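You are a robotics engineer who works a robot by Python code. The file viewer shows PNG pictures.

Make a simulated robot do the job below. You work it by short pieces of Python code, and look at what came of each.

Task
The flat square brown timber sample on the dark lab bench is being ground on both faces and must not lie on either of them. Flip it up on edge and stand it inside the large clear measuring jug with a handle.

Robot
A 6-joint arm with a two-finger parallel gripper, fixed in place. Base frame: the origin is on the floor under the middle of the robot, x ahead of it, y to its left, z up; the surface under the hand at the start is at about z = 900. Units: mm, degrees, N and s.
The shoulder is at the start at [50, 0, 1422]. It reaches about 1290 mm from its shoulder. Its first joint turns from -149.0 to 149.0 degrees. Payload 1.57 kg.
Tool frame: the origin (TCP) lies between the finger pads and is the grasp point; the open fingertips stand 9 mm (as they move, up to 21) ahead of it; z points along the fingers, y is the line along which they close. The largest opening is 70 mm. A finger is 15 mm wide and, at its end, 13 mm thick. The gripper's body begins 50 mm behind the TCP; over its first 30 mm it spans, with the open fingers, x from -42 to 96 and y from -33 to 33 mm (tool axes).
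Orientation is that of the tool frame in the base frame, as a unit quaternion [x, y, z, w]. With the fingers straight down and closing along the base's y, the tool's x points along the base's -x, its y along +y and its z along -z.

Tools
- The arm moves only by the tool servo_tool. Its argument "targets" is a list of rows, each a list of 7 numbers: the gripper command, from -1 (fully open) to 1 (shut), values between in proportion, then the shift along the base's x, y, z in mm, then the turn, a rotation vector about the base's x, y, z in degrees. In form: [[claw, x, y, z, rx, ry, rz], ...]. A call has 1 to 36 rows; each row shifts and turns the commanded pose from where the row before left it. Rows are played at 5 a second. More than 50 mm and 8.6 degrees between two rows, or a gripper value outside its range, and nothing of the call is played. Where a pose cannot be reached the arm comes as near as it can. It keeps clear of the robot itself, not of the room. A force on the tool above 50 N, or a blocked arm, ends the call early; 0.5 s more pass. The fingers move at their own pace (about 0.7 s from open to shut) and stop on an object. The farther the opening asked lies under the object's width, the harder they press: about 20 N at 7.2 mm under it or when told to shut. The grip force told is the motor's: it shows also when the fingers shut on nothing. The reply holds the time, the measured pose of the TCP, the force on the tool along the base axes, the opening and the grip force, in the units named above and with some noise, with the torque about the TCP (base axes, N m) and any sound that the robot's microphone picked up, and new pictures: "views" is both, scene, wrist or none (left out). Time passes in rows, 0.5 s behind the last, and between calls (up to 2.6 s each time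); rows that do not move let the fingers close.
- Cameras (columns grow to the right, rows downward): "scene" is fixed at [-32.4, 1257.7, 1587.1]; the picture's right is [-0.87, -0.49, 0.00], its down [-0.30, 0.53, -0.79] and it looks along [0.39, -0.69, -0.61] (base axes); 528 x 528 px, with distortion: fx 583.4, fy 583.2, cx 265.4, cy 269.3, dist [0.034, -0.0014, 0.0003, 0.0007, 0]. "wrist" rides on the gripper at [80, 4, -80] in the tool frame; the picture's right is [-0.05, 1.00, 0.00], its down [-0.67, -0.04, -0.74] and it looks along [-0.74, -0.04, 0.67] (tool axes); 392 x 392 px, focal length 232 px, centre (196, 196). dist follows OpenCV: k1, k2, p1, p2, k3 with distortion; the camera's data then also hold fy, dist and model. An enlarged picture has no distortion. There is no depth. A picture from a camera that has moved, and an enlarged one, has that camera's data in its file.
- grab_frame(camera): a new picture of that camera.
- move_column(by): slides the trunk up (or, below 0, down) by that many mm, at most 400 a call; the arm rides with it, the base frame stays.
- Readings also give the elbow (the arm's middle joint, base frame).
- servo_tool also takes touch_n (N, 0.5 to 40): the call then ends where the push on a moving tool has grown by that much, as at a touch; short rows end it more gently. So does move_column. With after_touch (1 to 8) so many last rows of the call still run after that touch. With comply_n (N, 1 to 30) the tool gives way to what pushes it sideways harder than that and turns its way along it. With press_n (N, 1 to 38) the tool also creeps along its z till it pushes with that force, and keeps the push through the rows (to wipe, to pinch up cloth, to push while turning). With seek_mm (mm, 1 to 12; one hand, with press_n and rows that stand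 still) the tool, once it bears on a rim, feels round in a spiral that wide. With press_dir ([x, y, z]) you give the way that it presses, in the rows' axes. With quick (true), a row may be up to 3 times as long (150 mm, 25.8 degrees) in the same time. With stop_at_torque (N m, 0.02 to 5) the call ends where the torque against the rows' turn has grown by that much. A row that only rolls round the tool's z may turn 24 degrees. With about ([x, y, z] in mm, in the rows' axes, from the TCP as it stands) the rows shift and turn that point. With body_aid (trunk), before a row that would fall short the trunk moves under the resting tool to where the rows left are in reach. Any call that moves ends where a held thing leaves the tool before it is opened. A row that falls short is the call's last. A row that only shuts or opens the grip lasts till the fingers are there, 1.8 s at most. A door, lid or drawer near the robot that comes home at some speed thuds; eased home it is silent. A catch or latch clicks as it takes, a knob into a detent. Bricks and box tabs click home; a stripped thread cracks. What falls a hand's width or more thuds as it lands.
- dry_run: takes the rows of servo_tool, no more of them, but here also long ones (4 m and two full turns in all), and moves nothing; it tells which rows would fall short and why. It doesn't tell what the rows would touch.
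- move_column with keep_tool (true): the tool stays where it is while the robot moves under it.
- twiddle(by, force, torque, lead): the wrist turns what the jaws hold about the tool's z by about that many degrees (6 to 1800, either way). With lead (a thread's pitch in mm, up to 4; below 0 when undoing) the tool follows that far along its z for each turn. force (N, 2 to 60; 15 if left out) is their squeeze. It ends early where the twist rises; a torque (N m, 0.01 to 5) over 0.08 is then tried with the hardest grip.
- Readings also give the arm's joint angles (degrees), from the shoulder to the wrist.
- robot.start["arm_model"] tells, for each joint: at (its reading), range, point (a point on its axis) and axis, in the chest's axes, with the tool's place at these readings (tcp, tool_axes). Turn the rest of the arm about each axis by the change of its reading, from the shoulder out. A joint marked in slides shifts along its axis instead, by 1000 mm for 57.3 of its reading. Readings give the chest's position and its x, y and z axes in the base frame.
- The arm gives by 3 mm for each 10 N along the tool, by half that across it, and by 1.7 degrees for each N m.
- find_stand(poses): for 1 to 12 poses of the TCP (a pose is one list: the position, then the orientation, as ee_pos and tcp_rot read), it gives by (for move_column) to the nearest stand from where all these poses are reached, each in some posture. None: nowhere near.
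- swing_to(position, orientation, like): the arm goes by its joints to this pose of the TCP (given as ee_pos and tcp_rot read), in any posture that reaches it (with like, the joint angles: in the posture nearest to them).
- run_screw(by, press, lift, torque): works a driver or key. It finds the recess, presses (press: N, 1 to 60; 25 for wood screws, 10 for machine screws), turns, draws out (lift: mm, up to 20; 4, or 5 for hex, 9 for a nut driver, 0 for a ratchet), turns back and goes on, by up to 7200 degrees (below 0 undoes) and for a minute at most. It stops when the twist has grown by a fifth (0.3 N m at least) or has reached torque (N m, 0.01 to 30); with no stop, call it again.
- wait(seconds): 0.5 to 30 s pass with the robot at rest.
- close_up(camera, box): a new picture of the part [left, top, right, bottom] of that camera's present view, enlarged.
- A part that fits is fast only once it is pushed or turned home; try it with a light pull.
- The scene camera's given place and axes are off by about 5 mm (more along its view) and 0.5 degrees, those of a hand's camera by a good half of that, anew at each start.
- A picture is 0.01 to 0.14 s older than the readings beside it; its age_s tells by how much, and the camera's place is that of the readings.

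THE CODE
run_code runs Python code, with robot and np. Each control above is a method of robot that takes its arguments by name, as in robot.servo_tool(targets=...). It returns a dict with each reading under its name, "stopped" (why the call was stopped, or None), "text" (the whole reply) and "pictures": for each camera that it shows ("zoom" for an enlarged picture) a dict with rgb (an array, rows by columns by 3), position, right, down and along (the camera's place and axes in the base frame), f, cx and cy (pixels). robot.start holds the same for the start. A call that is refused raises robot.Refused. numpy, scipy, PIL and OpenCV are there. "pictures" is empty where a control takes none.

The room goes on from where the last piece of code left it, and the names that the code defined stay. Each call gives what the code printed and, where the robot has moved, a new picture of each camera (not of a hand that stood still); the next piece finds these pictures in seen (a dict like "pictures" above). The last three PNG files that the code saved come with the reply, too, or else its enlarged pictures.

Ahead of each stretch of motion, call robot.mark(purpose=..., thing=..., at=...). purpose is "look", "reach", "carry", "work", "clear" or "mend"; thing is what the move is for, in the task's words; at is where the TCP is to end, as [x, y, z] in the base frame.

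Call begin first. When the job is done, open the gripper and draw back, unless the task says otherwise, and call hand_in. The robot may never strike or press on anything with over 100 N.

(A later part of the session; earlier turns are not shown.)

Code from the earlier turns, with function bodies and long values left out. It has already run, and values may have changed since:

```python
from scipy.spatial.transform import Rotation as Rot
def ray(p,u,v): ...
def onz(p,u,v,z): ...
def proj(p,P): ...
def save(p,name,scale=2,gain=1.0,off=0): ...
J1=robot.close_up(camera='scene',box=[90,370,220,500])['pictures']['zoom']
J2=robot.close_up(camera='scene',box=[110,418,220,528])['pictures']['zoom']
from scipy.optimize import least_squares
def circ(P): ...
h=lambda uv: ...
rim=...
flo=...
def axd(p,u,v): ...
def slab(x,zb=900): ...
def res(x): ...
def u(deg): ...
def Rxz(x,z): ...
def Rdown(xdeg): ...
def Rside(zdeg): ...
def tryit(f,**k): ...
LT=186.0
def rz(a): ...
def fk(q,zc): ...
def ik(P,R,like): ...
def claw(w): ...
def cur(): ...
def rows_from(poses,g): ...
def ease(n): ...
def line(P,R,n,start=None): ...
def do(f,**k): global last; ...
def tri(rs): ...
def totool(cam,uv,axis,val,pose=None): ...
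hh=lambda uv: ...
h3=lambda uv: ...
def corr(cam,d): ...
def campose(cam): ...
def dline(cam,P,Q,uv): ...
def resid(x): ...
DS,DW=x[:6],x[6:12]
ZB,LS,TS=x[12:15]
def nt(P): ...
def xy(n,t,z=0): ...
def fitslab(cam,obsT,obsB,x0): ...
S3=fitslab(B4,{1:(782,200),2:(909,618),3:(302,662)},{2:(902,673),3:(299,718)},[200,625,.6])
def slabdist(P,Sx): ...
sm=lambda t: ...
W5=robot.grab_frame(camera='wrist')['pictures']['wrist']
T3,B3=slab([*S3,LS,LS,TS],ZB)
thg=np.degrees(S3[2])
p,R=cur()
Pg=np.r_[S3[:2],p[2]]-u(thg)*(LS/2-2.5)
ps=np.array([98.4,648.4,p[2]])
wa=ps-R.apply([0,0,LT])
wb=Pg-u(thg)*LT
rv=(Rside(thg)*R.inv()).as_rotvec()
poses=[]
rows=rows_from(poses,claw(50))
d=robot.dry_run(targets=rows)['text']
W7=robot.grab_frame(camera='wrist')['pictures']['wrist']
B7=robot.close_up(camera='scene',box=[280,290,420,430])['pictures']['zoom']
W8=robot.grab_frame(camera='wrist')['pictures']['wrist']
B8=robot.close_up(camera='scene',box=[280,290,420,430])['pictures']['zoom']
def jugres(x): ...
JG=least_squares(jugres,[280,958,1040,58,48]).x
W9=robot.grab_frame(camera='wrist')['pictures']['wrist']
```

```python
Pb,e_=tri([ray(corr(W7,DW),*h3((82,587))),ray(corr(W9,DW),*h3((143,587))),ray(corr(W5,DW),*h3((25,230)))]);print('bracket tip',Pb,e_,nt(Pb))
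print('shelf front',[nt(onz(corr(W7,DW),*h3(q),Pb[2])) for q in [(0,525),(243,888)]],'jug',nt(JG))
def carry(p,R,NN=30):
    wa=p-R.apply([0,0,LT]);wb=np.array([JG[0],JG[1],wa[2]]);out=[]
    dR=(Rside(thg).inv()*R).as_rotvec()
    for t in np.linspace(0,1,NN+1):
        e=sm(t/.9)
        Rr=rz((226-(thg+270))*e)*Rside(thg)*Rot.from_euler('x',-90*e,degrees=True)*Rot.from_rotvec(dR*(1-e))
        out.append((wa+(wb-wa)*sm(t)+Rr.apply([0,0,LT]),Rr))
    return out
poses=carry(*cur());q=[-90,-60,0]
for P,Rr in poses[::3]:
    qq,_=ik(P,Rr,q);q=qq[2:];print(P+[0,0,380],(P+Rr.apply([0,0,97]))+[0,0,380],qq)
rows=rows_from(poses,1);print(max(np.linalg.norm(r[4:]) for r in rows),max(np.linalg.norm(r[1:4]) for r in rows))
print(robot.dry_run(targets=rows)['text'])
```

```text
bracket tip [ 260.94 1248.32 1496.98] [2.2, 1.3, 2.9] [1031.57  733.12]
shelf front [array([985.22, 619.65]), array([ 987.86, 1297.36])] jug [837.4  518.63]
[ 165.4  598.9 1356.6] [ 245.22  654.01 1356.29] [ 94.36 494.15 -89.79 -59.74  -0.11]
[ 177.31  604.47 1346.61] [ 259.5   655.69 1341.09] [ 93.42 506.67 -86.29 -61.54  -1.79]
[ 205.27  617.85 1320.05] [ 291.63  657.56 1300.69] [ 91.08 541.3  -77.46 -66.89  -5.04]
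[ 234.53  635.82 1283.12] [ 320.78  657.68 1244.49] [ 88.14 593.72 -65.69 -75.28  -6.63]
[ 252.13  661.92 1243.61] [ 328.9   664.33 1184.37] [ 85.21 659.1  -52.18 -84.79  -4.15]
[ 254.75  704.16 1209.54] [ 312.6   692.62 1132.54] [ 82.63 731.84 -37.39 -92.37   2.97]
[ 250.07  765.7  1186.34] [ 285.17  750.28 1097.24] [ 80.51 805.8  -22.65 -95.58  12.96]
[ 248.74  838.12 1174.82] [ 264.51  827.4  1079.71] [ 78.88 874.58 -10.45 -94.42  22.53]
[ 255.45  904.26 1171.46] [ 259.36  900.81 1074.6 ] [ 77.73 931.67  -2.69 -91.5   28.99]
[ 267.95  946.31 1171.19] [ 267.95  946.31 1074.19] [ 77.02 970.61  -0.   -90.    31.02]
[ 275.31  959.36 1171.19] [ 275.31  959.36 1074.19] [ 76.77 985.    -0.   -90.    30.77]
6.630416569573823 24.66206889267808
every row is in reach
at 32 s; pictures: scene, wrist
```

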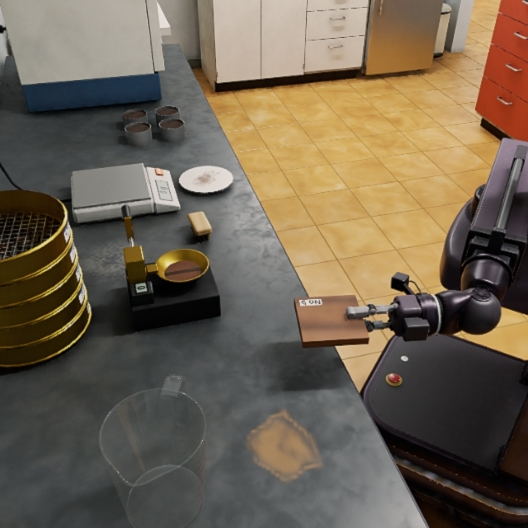

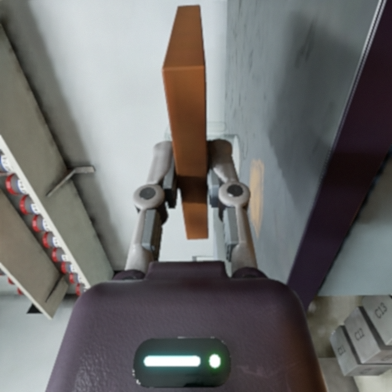

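```python
r=do(robot.move_column,by=380)
if r['stopped'] is None and r['grip_width']>11:
    poses=carry(*cur(),NN=28);rows=rows_from(poses,1)
    d=robot.dry_run(targets=rows)['text'];print(d)
    if 'every row' in d: do(robot.servo_tool,targets=rows)
pose10=cur()
W10=robot.grab_frame(camera='wrist')['pictures']['wrist'];save(W10,'w10.png',3,1.3)
B10=robot.close_up(camera='scene',box=[45,290,245,490])['pictures']['zoom'];save(B10,'b10.png',2,1.8,10)
```

```text
t: 37.0
ee_pos: [165.0, 598.0, 1357.2]
tcp_rot: [0.627, -0.329, 0.329, -0.625]
contact_force: [0.1, 0.2, -1.2]
torque: [-0.01, 0.07, 0.02]
grip_width: 14.0
grasp_force: 19.7
joint angles: [-94.4, 0.0, 0.4, 0.4, -89.8, -59.8, -0.1]
elbow: [20.7, 392.2, 1356.0]
trunk travel left (down, up): [-852.0, 118.0]
chest position: [-0.3, 0.8, 1357.3]
chest axes: [[1.0, 0.0, 0.0002], [0.0, 1.0, -0.0002], [-0.0002, 0.0002, 1.0]]

every row is in reach
t: 42.8
ee_pos: [275.3, 959.3, 1171.4]
tcp_rot: [-0.389, 0.921, -0.001, 0.001]
contact_force: [-0.3, 0.2, -1.3]
torque: [-0.03, -0.02, -0.01]
grip_width: 14.0
grasp_force: 19.9
joint angles: [-76.8, 0.0, 14.5, 14.5, -0.1, -89.9, 31.1]
elbow: [254.6, 860.4, 1357.4]
joints allow a turn about the tool's z of: [140.0, -200.0]
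trunk travel left (down, up): [-852.0, 118.0]
chest position: [0.0, 1.2, 1357.2]
chest axes: [[1.0, 0.0, 0.0001], [0.0, 1.0, -0.0002], [-0.0001, 0.0002, 1.0]]
at 43 s; pictures: scene, wrist, w10.png, b10.png
```

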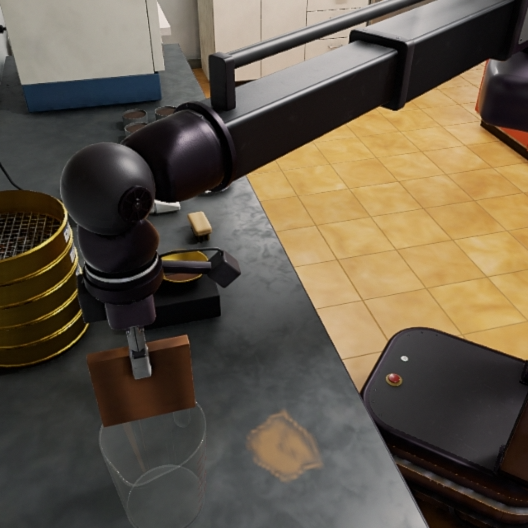

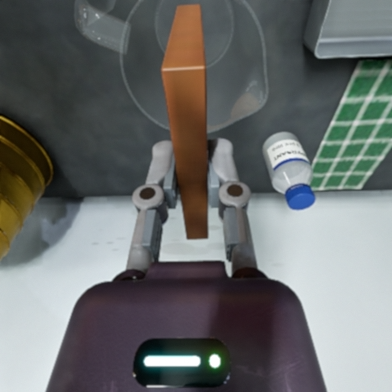

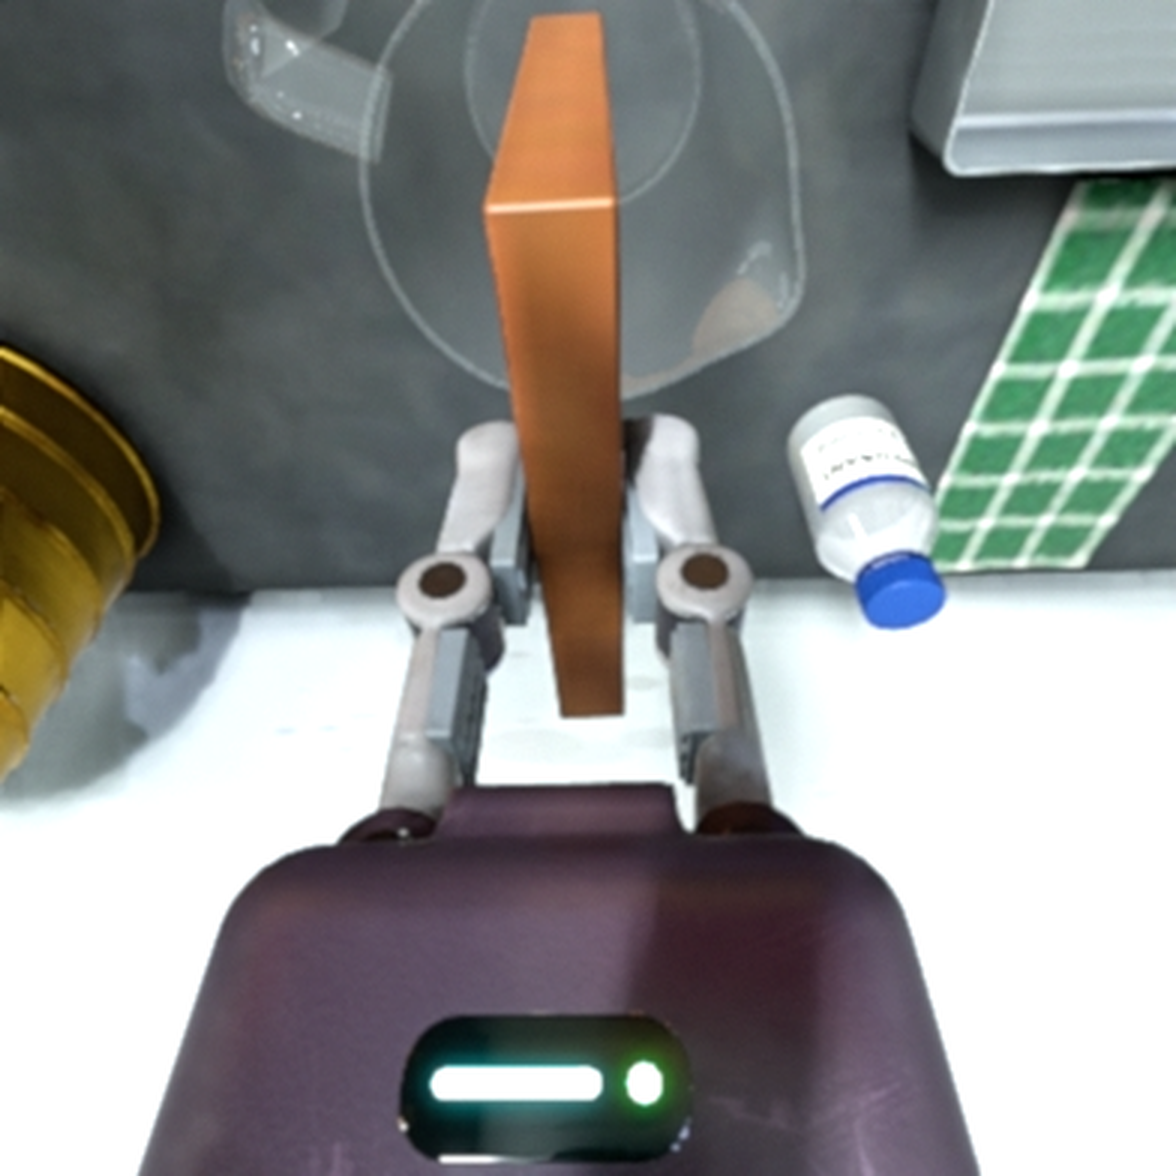

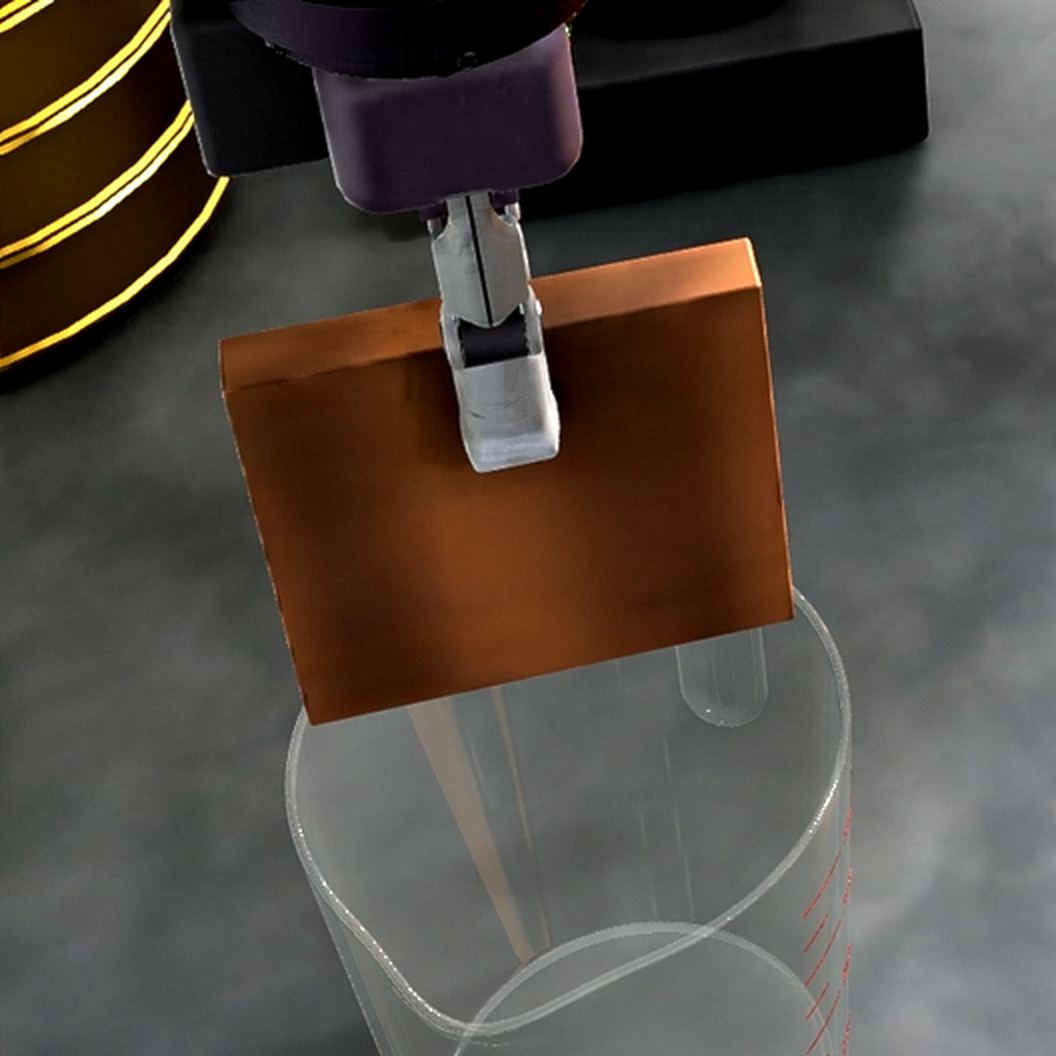

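```python
rimW=[(405,22),(380,75),(364,150),(370,230),(400,295),(450,355),(500,385),(750,30),(780,95)]
floW=[(478,15),(468,70),(480,135),(686,10),(698,70),(685,140),(645,187)]
cw=corr(W10,DW);cs=corr(B10,DS)
for z in (1040,1044,1048): print(z,circ([onz(cw,*h3(q),z) for q in rimW]))
print('floor',circ([onz(cw,*h3(q),ZB+4) for q in floW]))
def held(x,pose):
    p,R=pose;Rs=R*Rot.from_rotvec(x[3:6],degrees=True);c=p+R.apply(x[:3])
    return lambda a,b,c_:c+Rs.apply([a*x[6]/2,b*x[7]/2,c_*x[6]/2])
obsS={(-1,1,-1):(224,391),(1,1,-1):(761,287),(1,1,1):(792,619),(-1,1,1):(311,725),(-1,-1,-1):(220,340),(1,-1,-1):(749,238)}
obsW={(1,-1,-1):(484,208),(1,1,-1):(617,200),(1,-1,1):(532,16),(1,1,1):(600,12),(-1,-1,-1):(561,717),(-1,1,-1):(624,715)}
def f(x):
    H=held(x,pose10)
    return np.concatenate([proj(cs,H(*k))-hh(v) for k,v in obsS.items()]+[proj(cw,H(*k))-h3(v) for k,v in obsW.items()])
r=least_squares(f,[0,0,47,0,0,0,99,14]);HX=r.x;print(HX,r.fun)
H=held(HX,pose10);print('bottom centre',H(0,0,1),'top centre',H(0,0,-1),'jug',JG)
```

```text
1040 (array([277.52, 959.41]), np.float64(59.68818484140946), np.float64(0.2621139029292967))
1044 (array([276.41, 958.44]), np.float64(58.55330490785533), np.float64(0.2571302062474509))
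1048 (array([275.29, 957.46]), np.float64(57.418424974311755), np.float64(0.2521465095656159))
floor (array([276.04, 959.49]), np.float64(47.417397098616455), np.float64(0.3984334718212168))
[-0.74 -0.3  49.48  0.42 -0.07 -0.06 98.97 13.65] [-0.64 -0.43 -0.74 -1.77  0.63 -0.24 -0.45  0.95 -0.62 -1.21 -1.27 -1.64  1.94 -1.2   0.74 -0.94 -0.38  1.2  -0.4   1.1   0.09 -2.64  0.62 -2.74]
bottom centre [ 276.59  959.31 1072.44] top centre [ 275.74  959.83 1171.4 ] jug [ 275.31  959.36 1043.83   58.13   47.59]
at 43 s; pictures: none, as the robot has not moved
```

```python
do(robot.move_column,by=-122,touch_n=2.5)
pose11=cur()
W11=robot.grab_frame(camera='wrist')['pictures']['wrist'];save(W11,'w11.png',3,1.3)
B11=robot.close_up(camera='scene',box=[70,358,240,528])['pictures']['zoom'];save(B11,'b11.png',2,1.8,10)
print(held(HX,pose11)(0,0,1))
```

```text
t: 50.1
ee_pos: [276.5, 959.2, 1056.9]
tcp_rot: [-0.389, 0.921, 0.0, 0.002]
contact_force: [0.2, -0.2, -2.5]
torque: [0.0, -0.02, 0.0]
grip_width: 14.0
grasp_force: 19.9
joint angles: [-76.8, 0.0, 14.5, 14.5, -0.1, -89.9, 31.0]
elbow: [253.5, 863.2, 1243.0]
trunk travel left (down, up): [-739.0, 231.0]
chest position: [-0.0, -0.4, 1244.1]
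chest axes: [[1.0, 0.0, 0.0001], [0.0, 1.0, -0.0002], [-0.0001, 0.0002, 1.0]]
stopped: the force on the tool changed by as much as was asked; the commanded pose is now the measured one

[277.9  959.47 957.94]
at 50 s; pictures: scene, wrist, w11.png, b11.png
```

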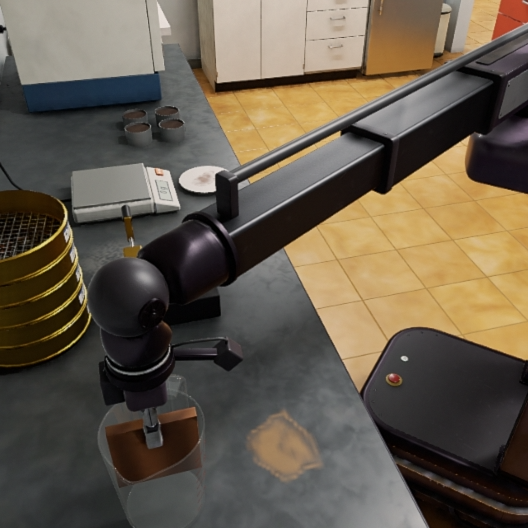

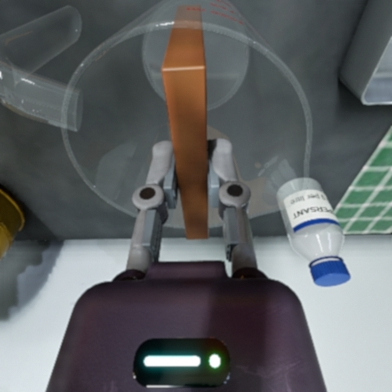

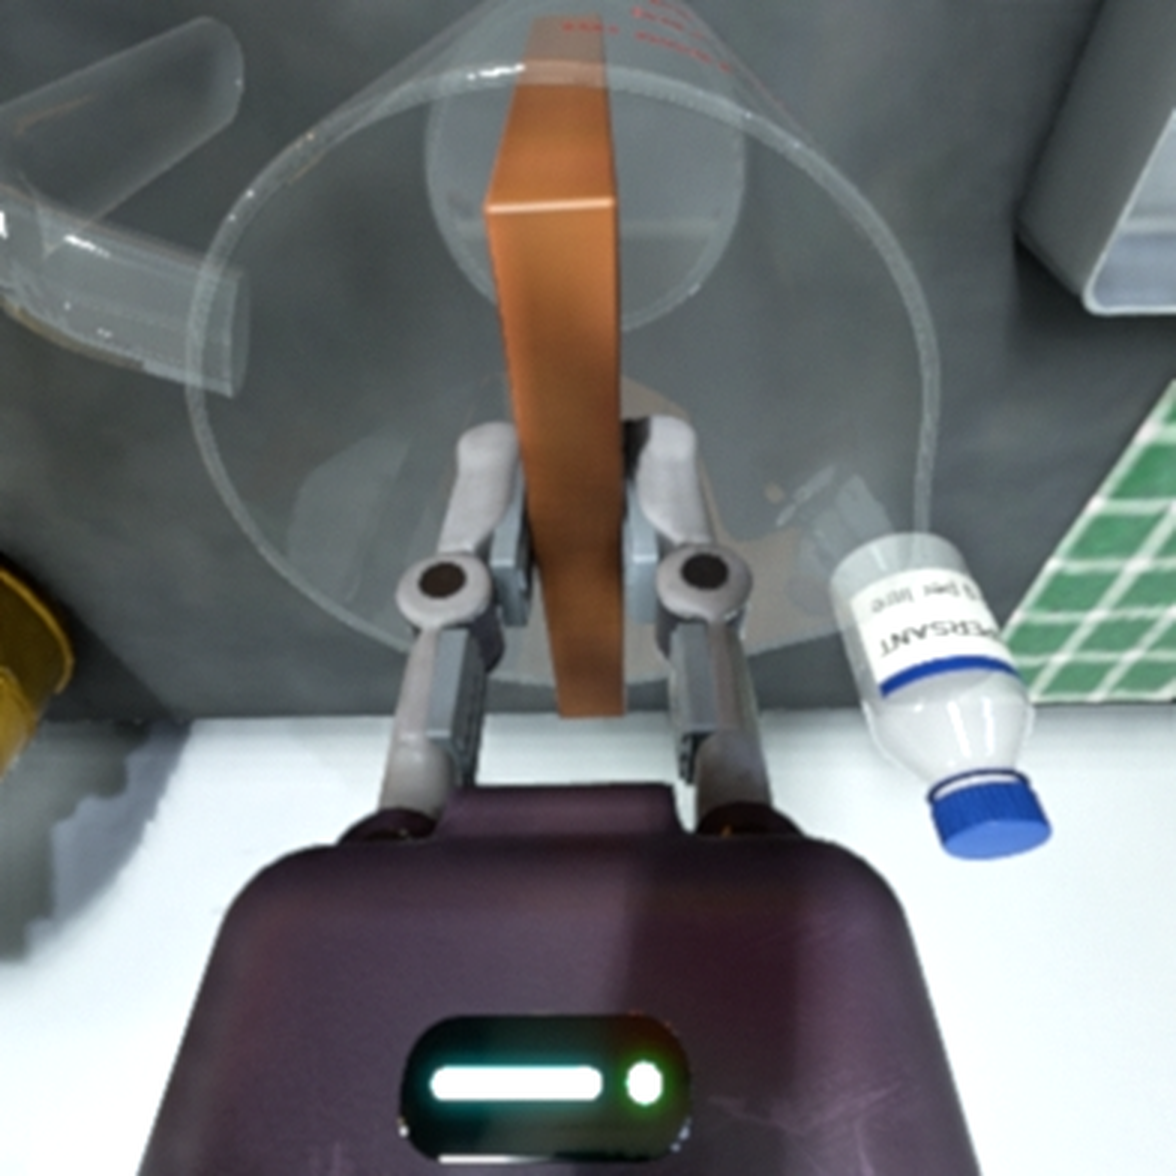

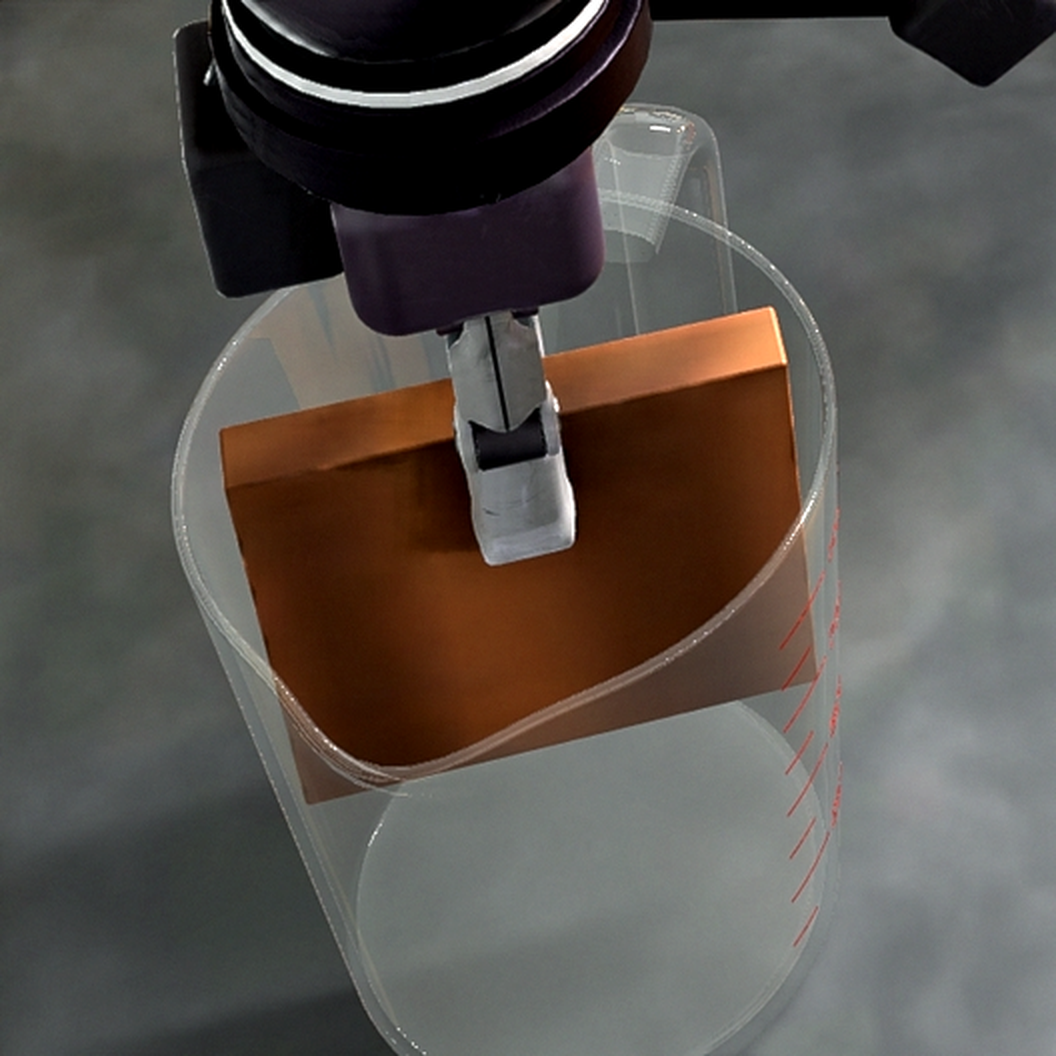

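```python
do(robot.wait,seconds=1.0)
J1c=robot.close_up(camera='scene',box=[90,370,220,500])['pictures']['zoom'];save(J1c,'j1c.png',2,2.5,25)
J3c=robot.close_up(camera='scene',box=[105,468,165,528])['pictures']['zoom']
J4c=robot.close_up(camera='scene',box=[155,458,225,528])['pictures']['zoom']
save(J3c,'j3c.png',2,3,25);save(J4c,'j4c.png',2,3,35)
```

```text
t: 51.2
ee_pos: [276.5, 959.2, 1056.9]
tcp_rot: [-0.389, 0.921, 0.0, 0.002]
contact_force: [-0.3, 0.2, -3.1]
mean force: [-0.32, 0.05, -2.18]
torque: [0.01, -0.02, 0.01]
grip_width: 14.0
grasp_force: 19.3
joint angles: [-76.8, 0.0, 14.5, 14.5, -0.1, -89.9, 31.0]
elbow: [255.9, 861.7, 1242.9]
trunk travel left (down, up): [-739.0, 231.0]
chest position: [-0.1, -0.3, 1244.1]
chest axes: [[1.0, 0.0, 0.0001], [0.0, 1.0, -0.0003], [-0.0001, 0.0003, 1.0]]
at 51 s; pictures: scene, wrist, j1c.png, j3c.png, j4c.png
```

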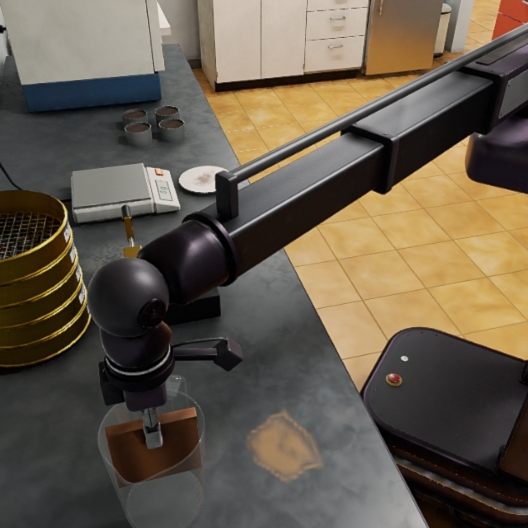

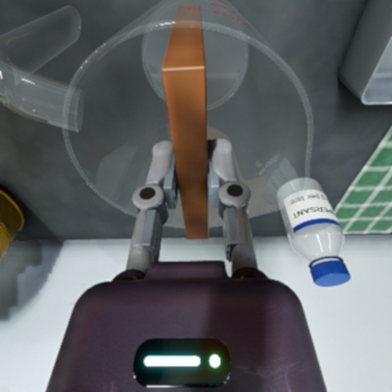

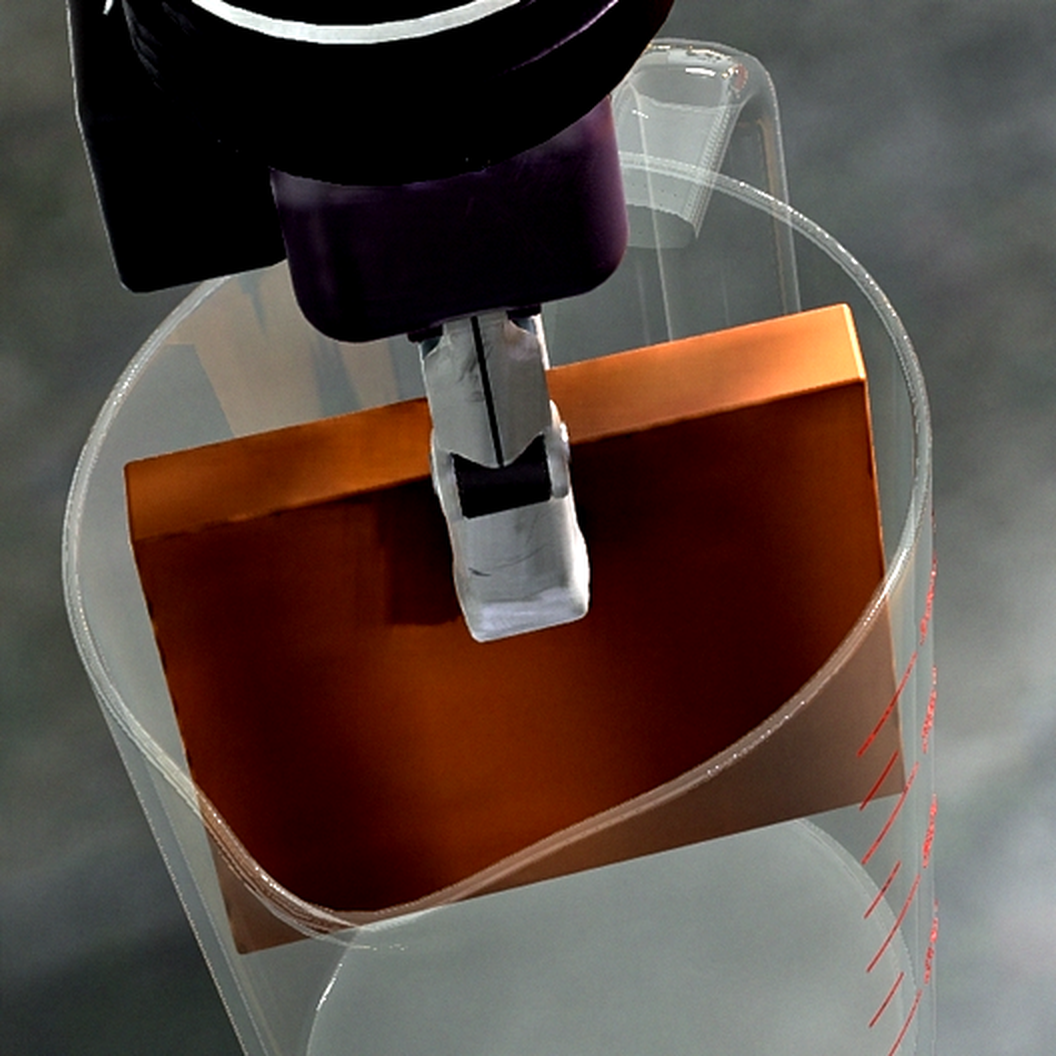

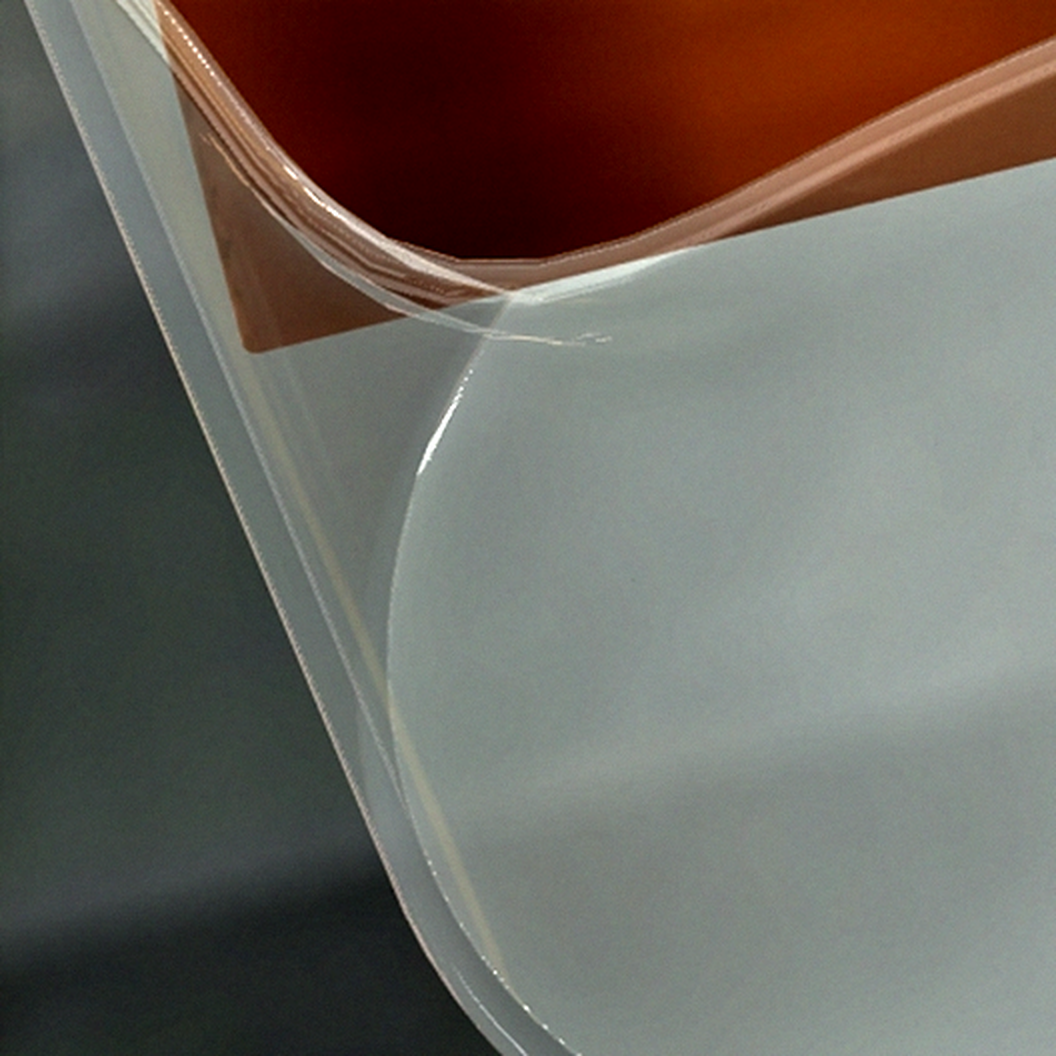

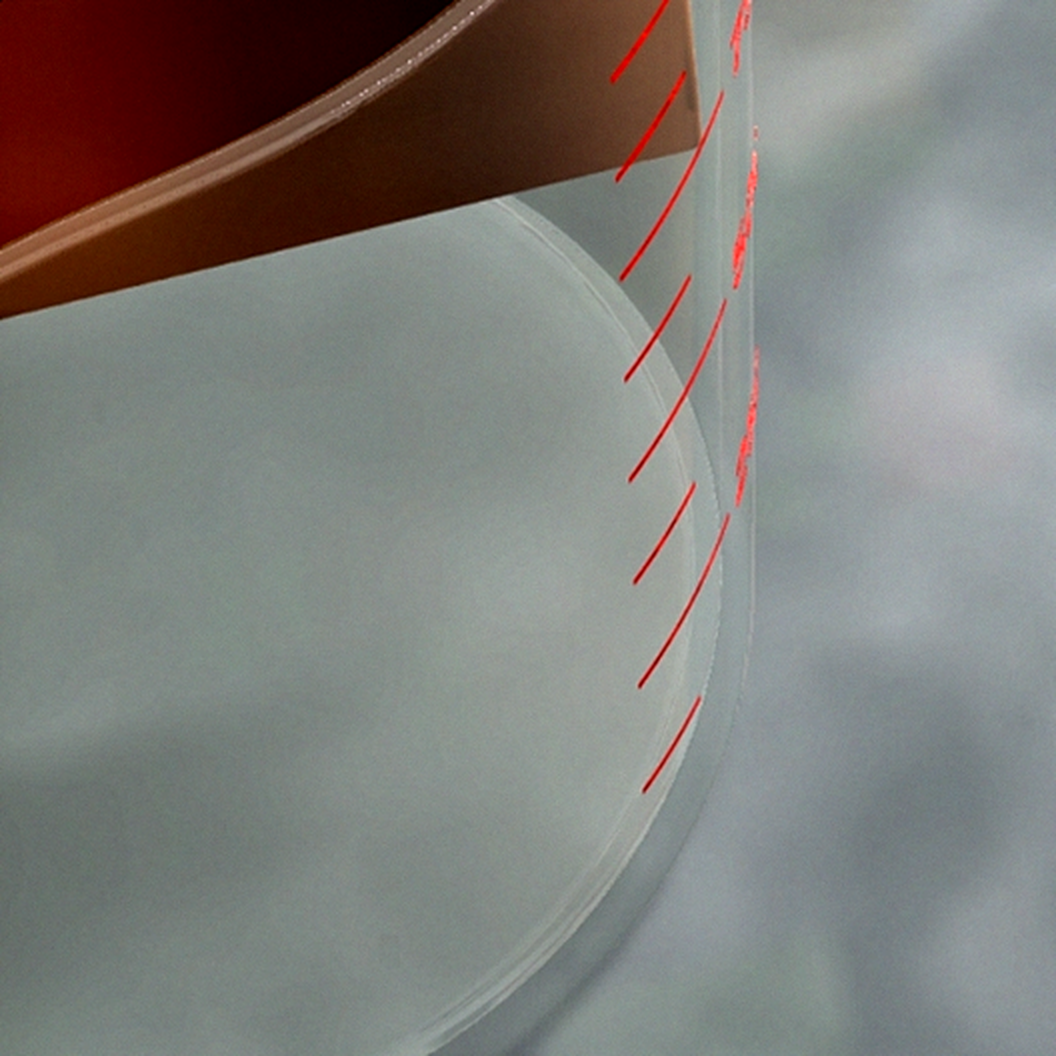

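```python
robot.mark(purpose='carry',thing='timber sample',at=[276.,959.3,1055.])
do(robot.move_column,by=-2)
do(robot.wait,seconds=0.6)
J1d=robot.close_up(camera='scene',box=[90,370,220,500])['pictures']['zoom'];save(J1d,'j1d.png',2,2.5,25)
J3d=robot.close_up(camera='scene',box=[105,468,165,528])['pictures']['zoom'];save(J3d,'j3d.png',2,3,25)
W12=robot.grab_frame(camera='wrist')['pictures']['wrist'];save(W12,'w12.png',3,1.3)
```

```text
t: 51.8
ee_pos: [275.8, 960.2, 1057.2]
tcp_rot: [-0.389, 0.921, 0.001, 0.002]
contact_force: [-0.5, 0.0, -0.3]
torque: [-0.03, 0.04, 0.01]
grip_width: 14.0
grasp_force: 20.2
joint angles: [-76.8, 0.0, 14.5, 14.5, -0.1, -89.8, 31.0]
elbow: [252.6, 861.1, 1239.6]
trunk travel left (down, up): [-737.0, 233.0]
chest position: [-0.1, -1.3, 1242.2]
chest axes: [[1.0, 0.0, 0.0003], [0.0, 1.0, 0.0001], [-0.0003, -0.0001, 1.0]]

t: 52.4
ee_pos: [275.8, 960.2, 1057.1]
tcp_rot: [-0.389, 0.921, 0.001, 0.002]
contact_force: [0.6, 0.0, 0.8]
mean force: [0.12, 0.42, 0.77]
torque: [0.03, 0.02, -0.03]
grip_width: 14.0
grasp_force: 20.4
joint angles: [-76.8, 0.0, 14.5, 14.5, -0.1, -89.8, 31.1]
elbow: [252.6, 861.1, 1239.6]
trunk travel left (down, up): [-737.0, 233.0]
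chest position: [-0.0, -1.1, 1242.3]
chest axes: [[1.0, 0.0, 0.0002], [0.0, 1.0, -0.0001], [-0.0002, 0.0001, 1.0]]
at 52 s; pictures: scene, wrist, j1d.png, j3d.png, w12.png
```

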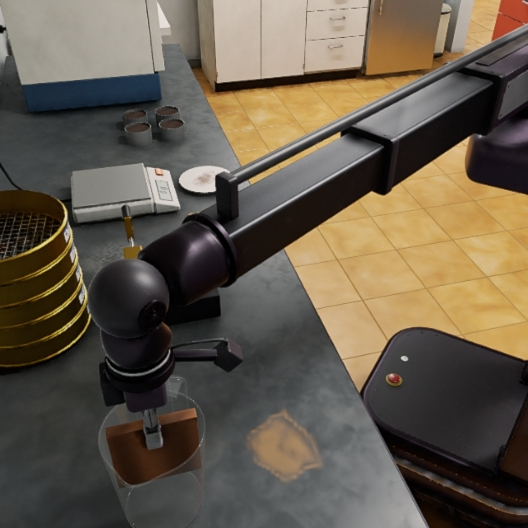

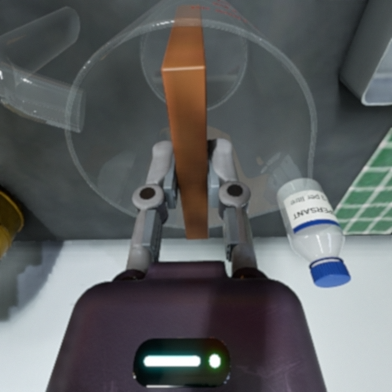

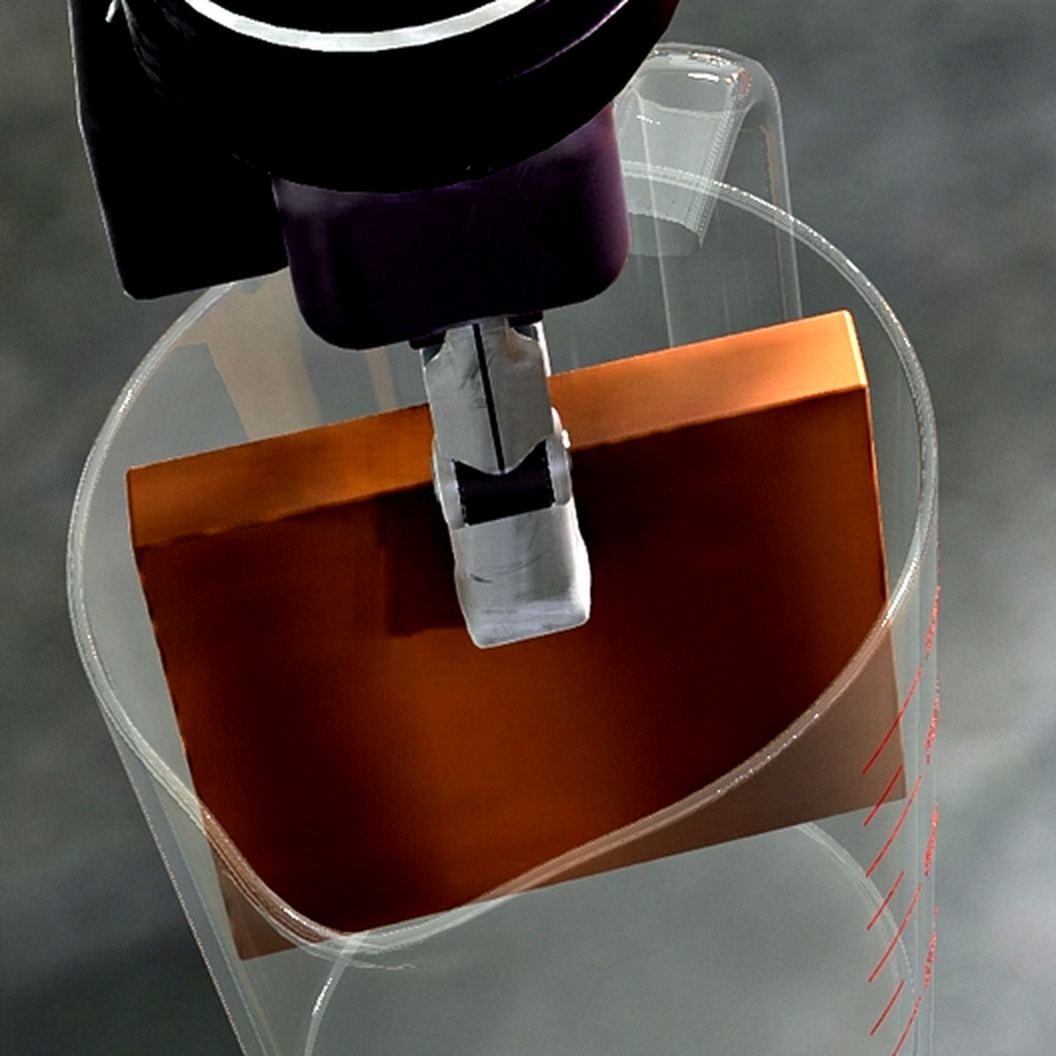

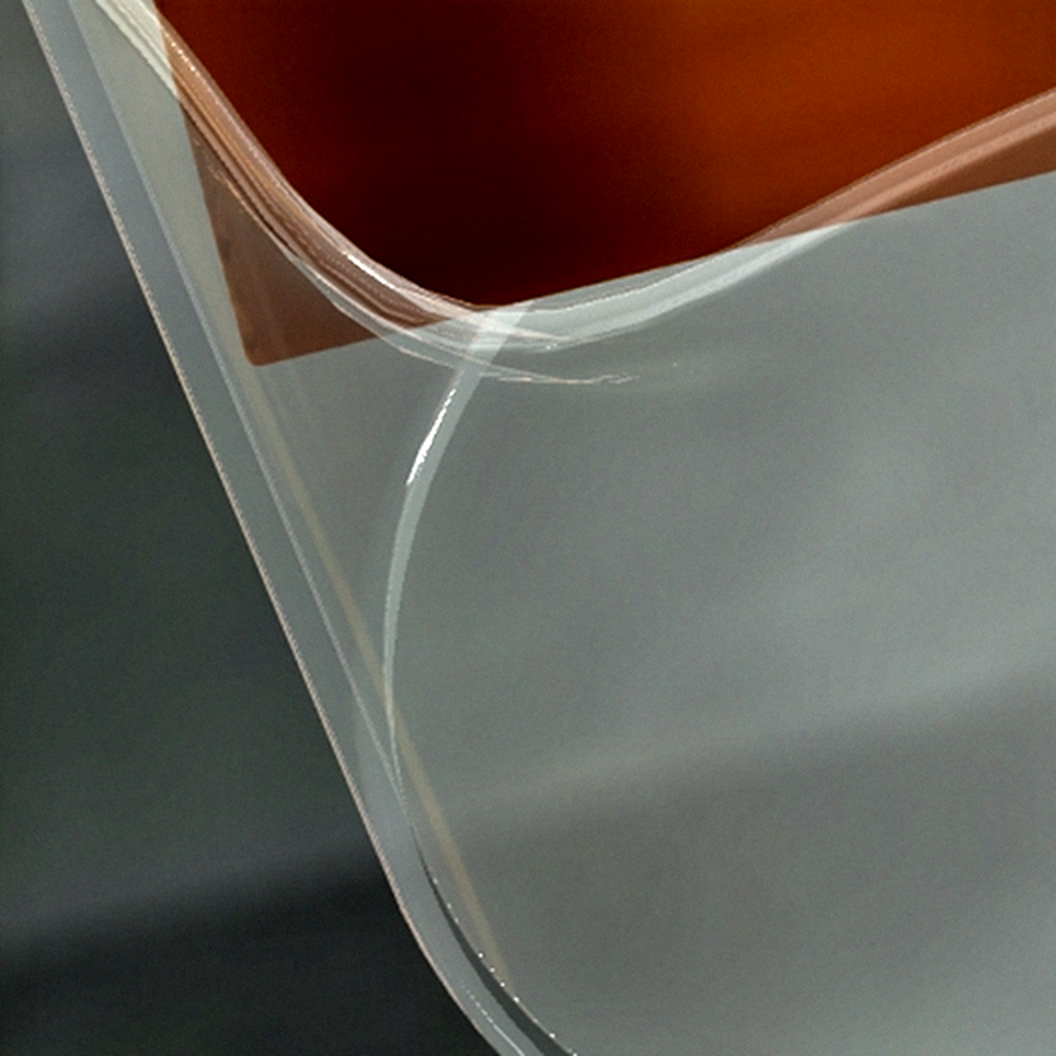

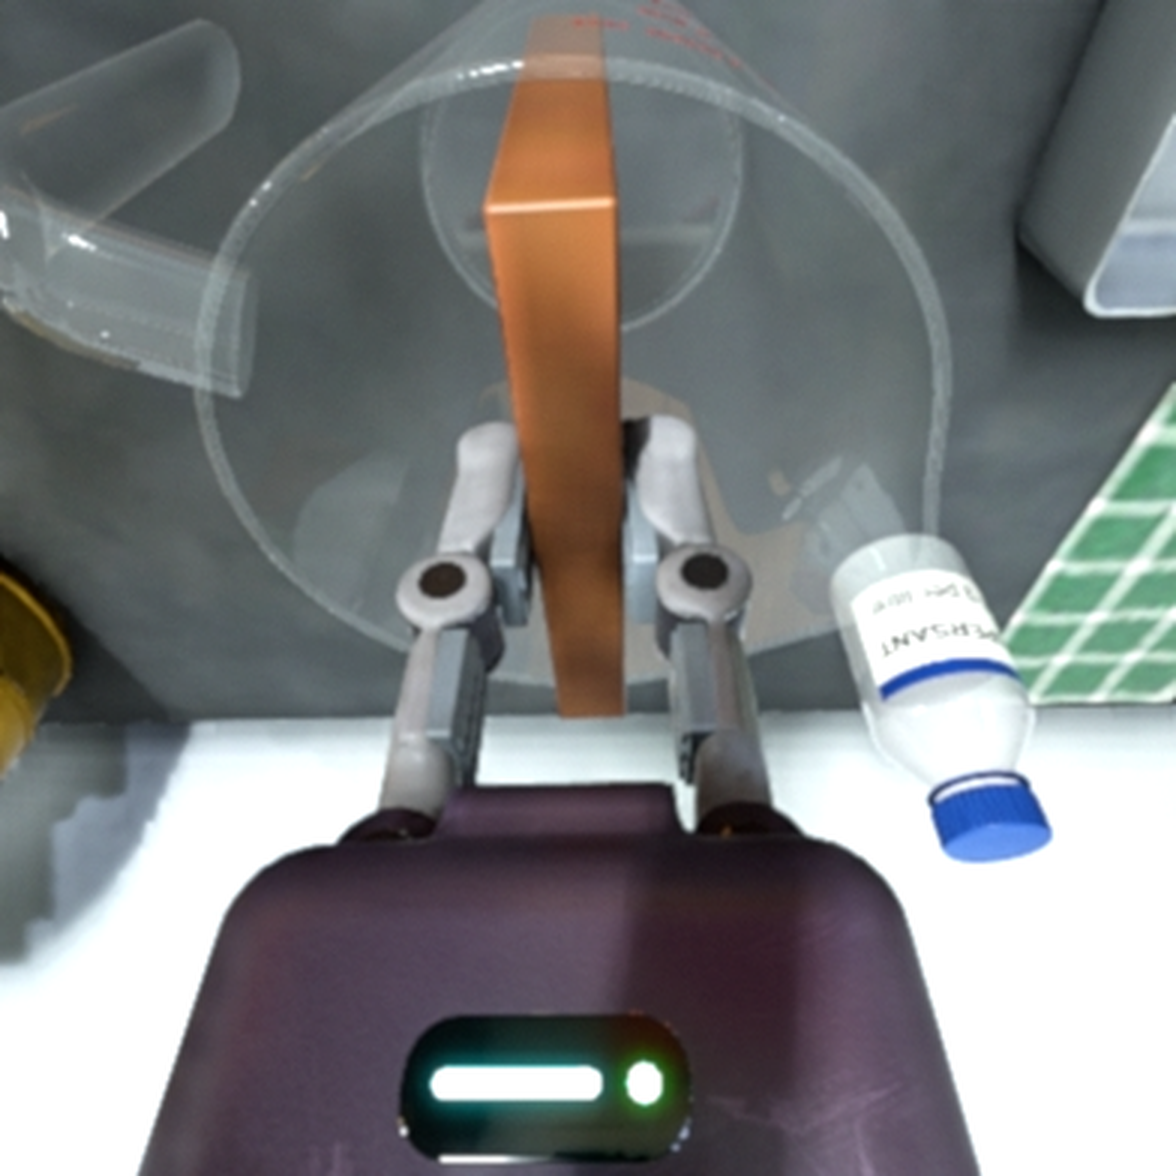

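```python
robot.mark(purpose='clear',thing='timber sample',at=[276.,960.,1186.])
do(robot.servo_tool,targets=[[claw(w),0,0,0,0,0,0] for w in (20,34,52,70)])
J1e=robot.close_up(camera='scene',box=[70,358,240,528])['pictures']['zoom'];save(J1e,'j1e.png',2,1.8,10)
```

```text
t: 54.2
ee_pos: [276.1, 960.2, 1056.1]
tcp_rot: [-0.389, 0.921, 0.0, 0.002]
contact_force: [0.3, -1.1, 1.1]
mean force: [-0.09, -0.05, 0.09]
torque: [-0.03, 0.0, -0.02]
grip_width: 70.1
grasp_force: 0.1
joint angles: [-76.8, 0.0, 14.5, 14.5, -0.2, -89.9, 31.1]
elbow: [252.6, 861.1, 1239.6]
joints allow a turn about the tool's z of: [140.0, -200.0]
trunk travel left (down, up): [-737.0, 233.0]
chest position: [-0.0, -1.1, 1241.8]
chest axes: [[1.0, 0.0, 0.0002], [0.0, 1.0, -0.0001], [-0.0002, 0.0001, 1.0]]
at 54 s; pictures: scene, wrist, j1e.png
```

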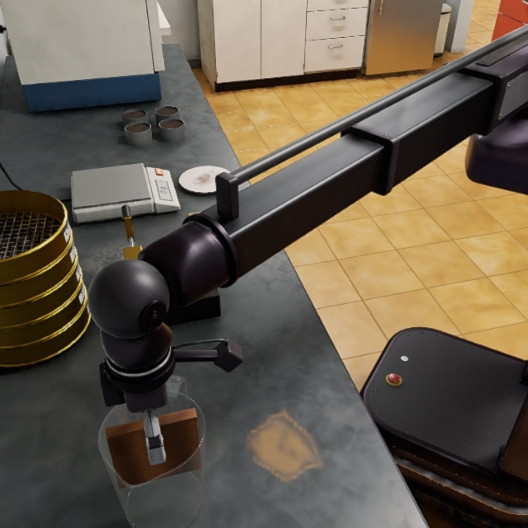

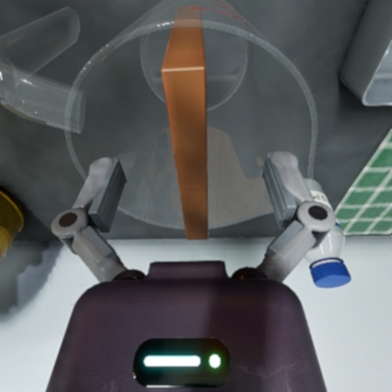

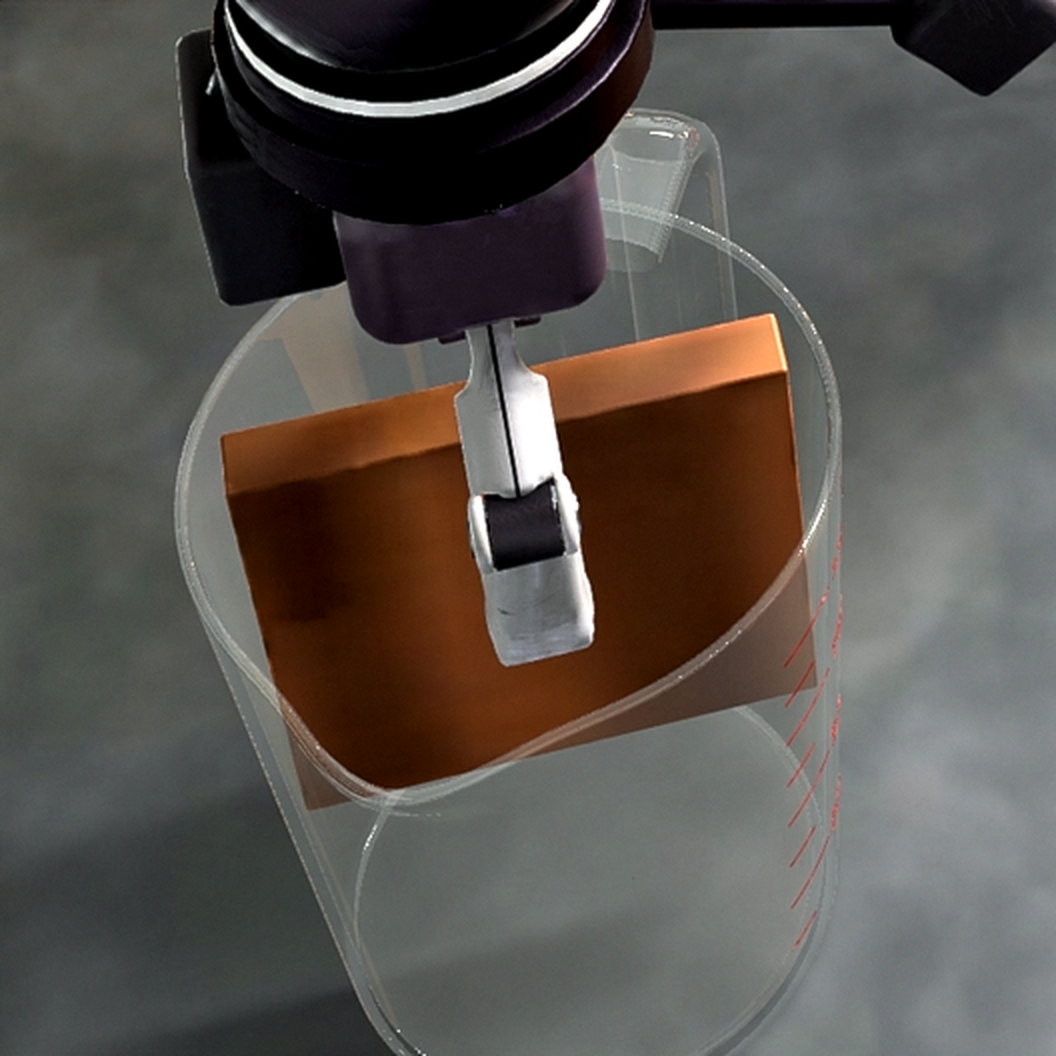

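```python
do(robot.move_column,by=130)
do(robot.wait,seconds=2)
F=robot.close_up(camera='scene',box=[70,358,240,528])['pictures']['zoom'];save(F,'f.png',2,1.8,10)
```

```text
t: 56.3
ee_pos: [275.3, 960.3, 1185.0]
tcp_rot: [-0.389, 0.921, 0.0, 0.002]
contact_force: [-0.1, 0.3, -0.1]
torque: [0.03, -0.01, 0.01]
grip_width: 70.1
grasp_force: 0.0
joint angles: [-76.8, 0.0, 14.5, 14.5, -0.2, -89.8, 31.1]
elbow: [251.7, 861.9, 1371.5]
trunk travel left (down, up): [-867.0, 103.0]
chest position: [0.4, 0.5, 1370.8]
chest axes: [[1.0, 0.0, 0.0002], [0.0, 1.0, -0.0003], [-0.0002, 0.0003, 1.0]]

t: 58.3
ee_pos: [276.3, 960.0, 1186.1]
tcp_rot: [-0.389, 0.921, 0.0, 0.002]
contact_force: [0.9, 0.2, -0.1]
mean force: [0.0, -0.07, 0.03]
torque: [-0.01, -0.03, 0.01]
grip_width: 70.1
grasp_force: 0.0
joint angles: [-76.8, 0.0, 14.5, 14.5, -0.2, -89.8, 31.1]
elbow: [252.4, 865.4, 1371.5]
trunk travel left (down, up): [-867.0, 103.0]
chest position: [-0.4, 0.3, 1371.1]
chest axes: [[1.0, 0.0, 0.0002], [0.0, 1.0, -0.0001], [-0.0002, 0.0001, 1.0]]
at 58 s; pictures: scene, wrist, f.png
```

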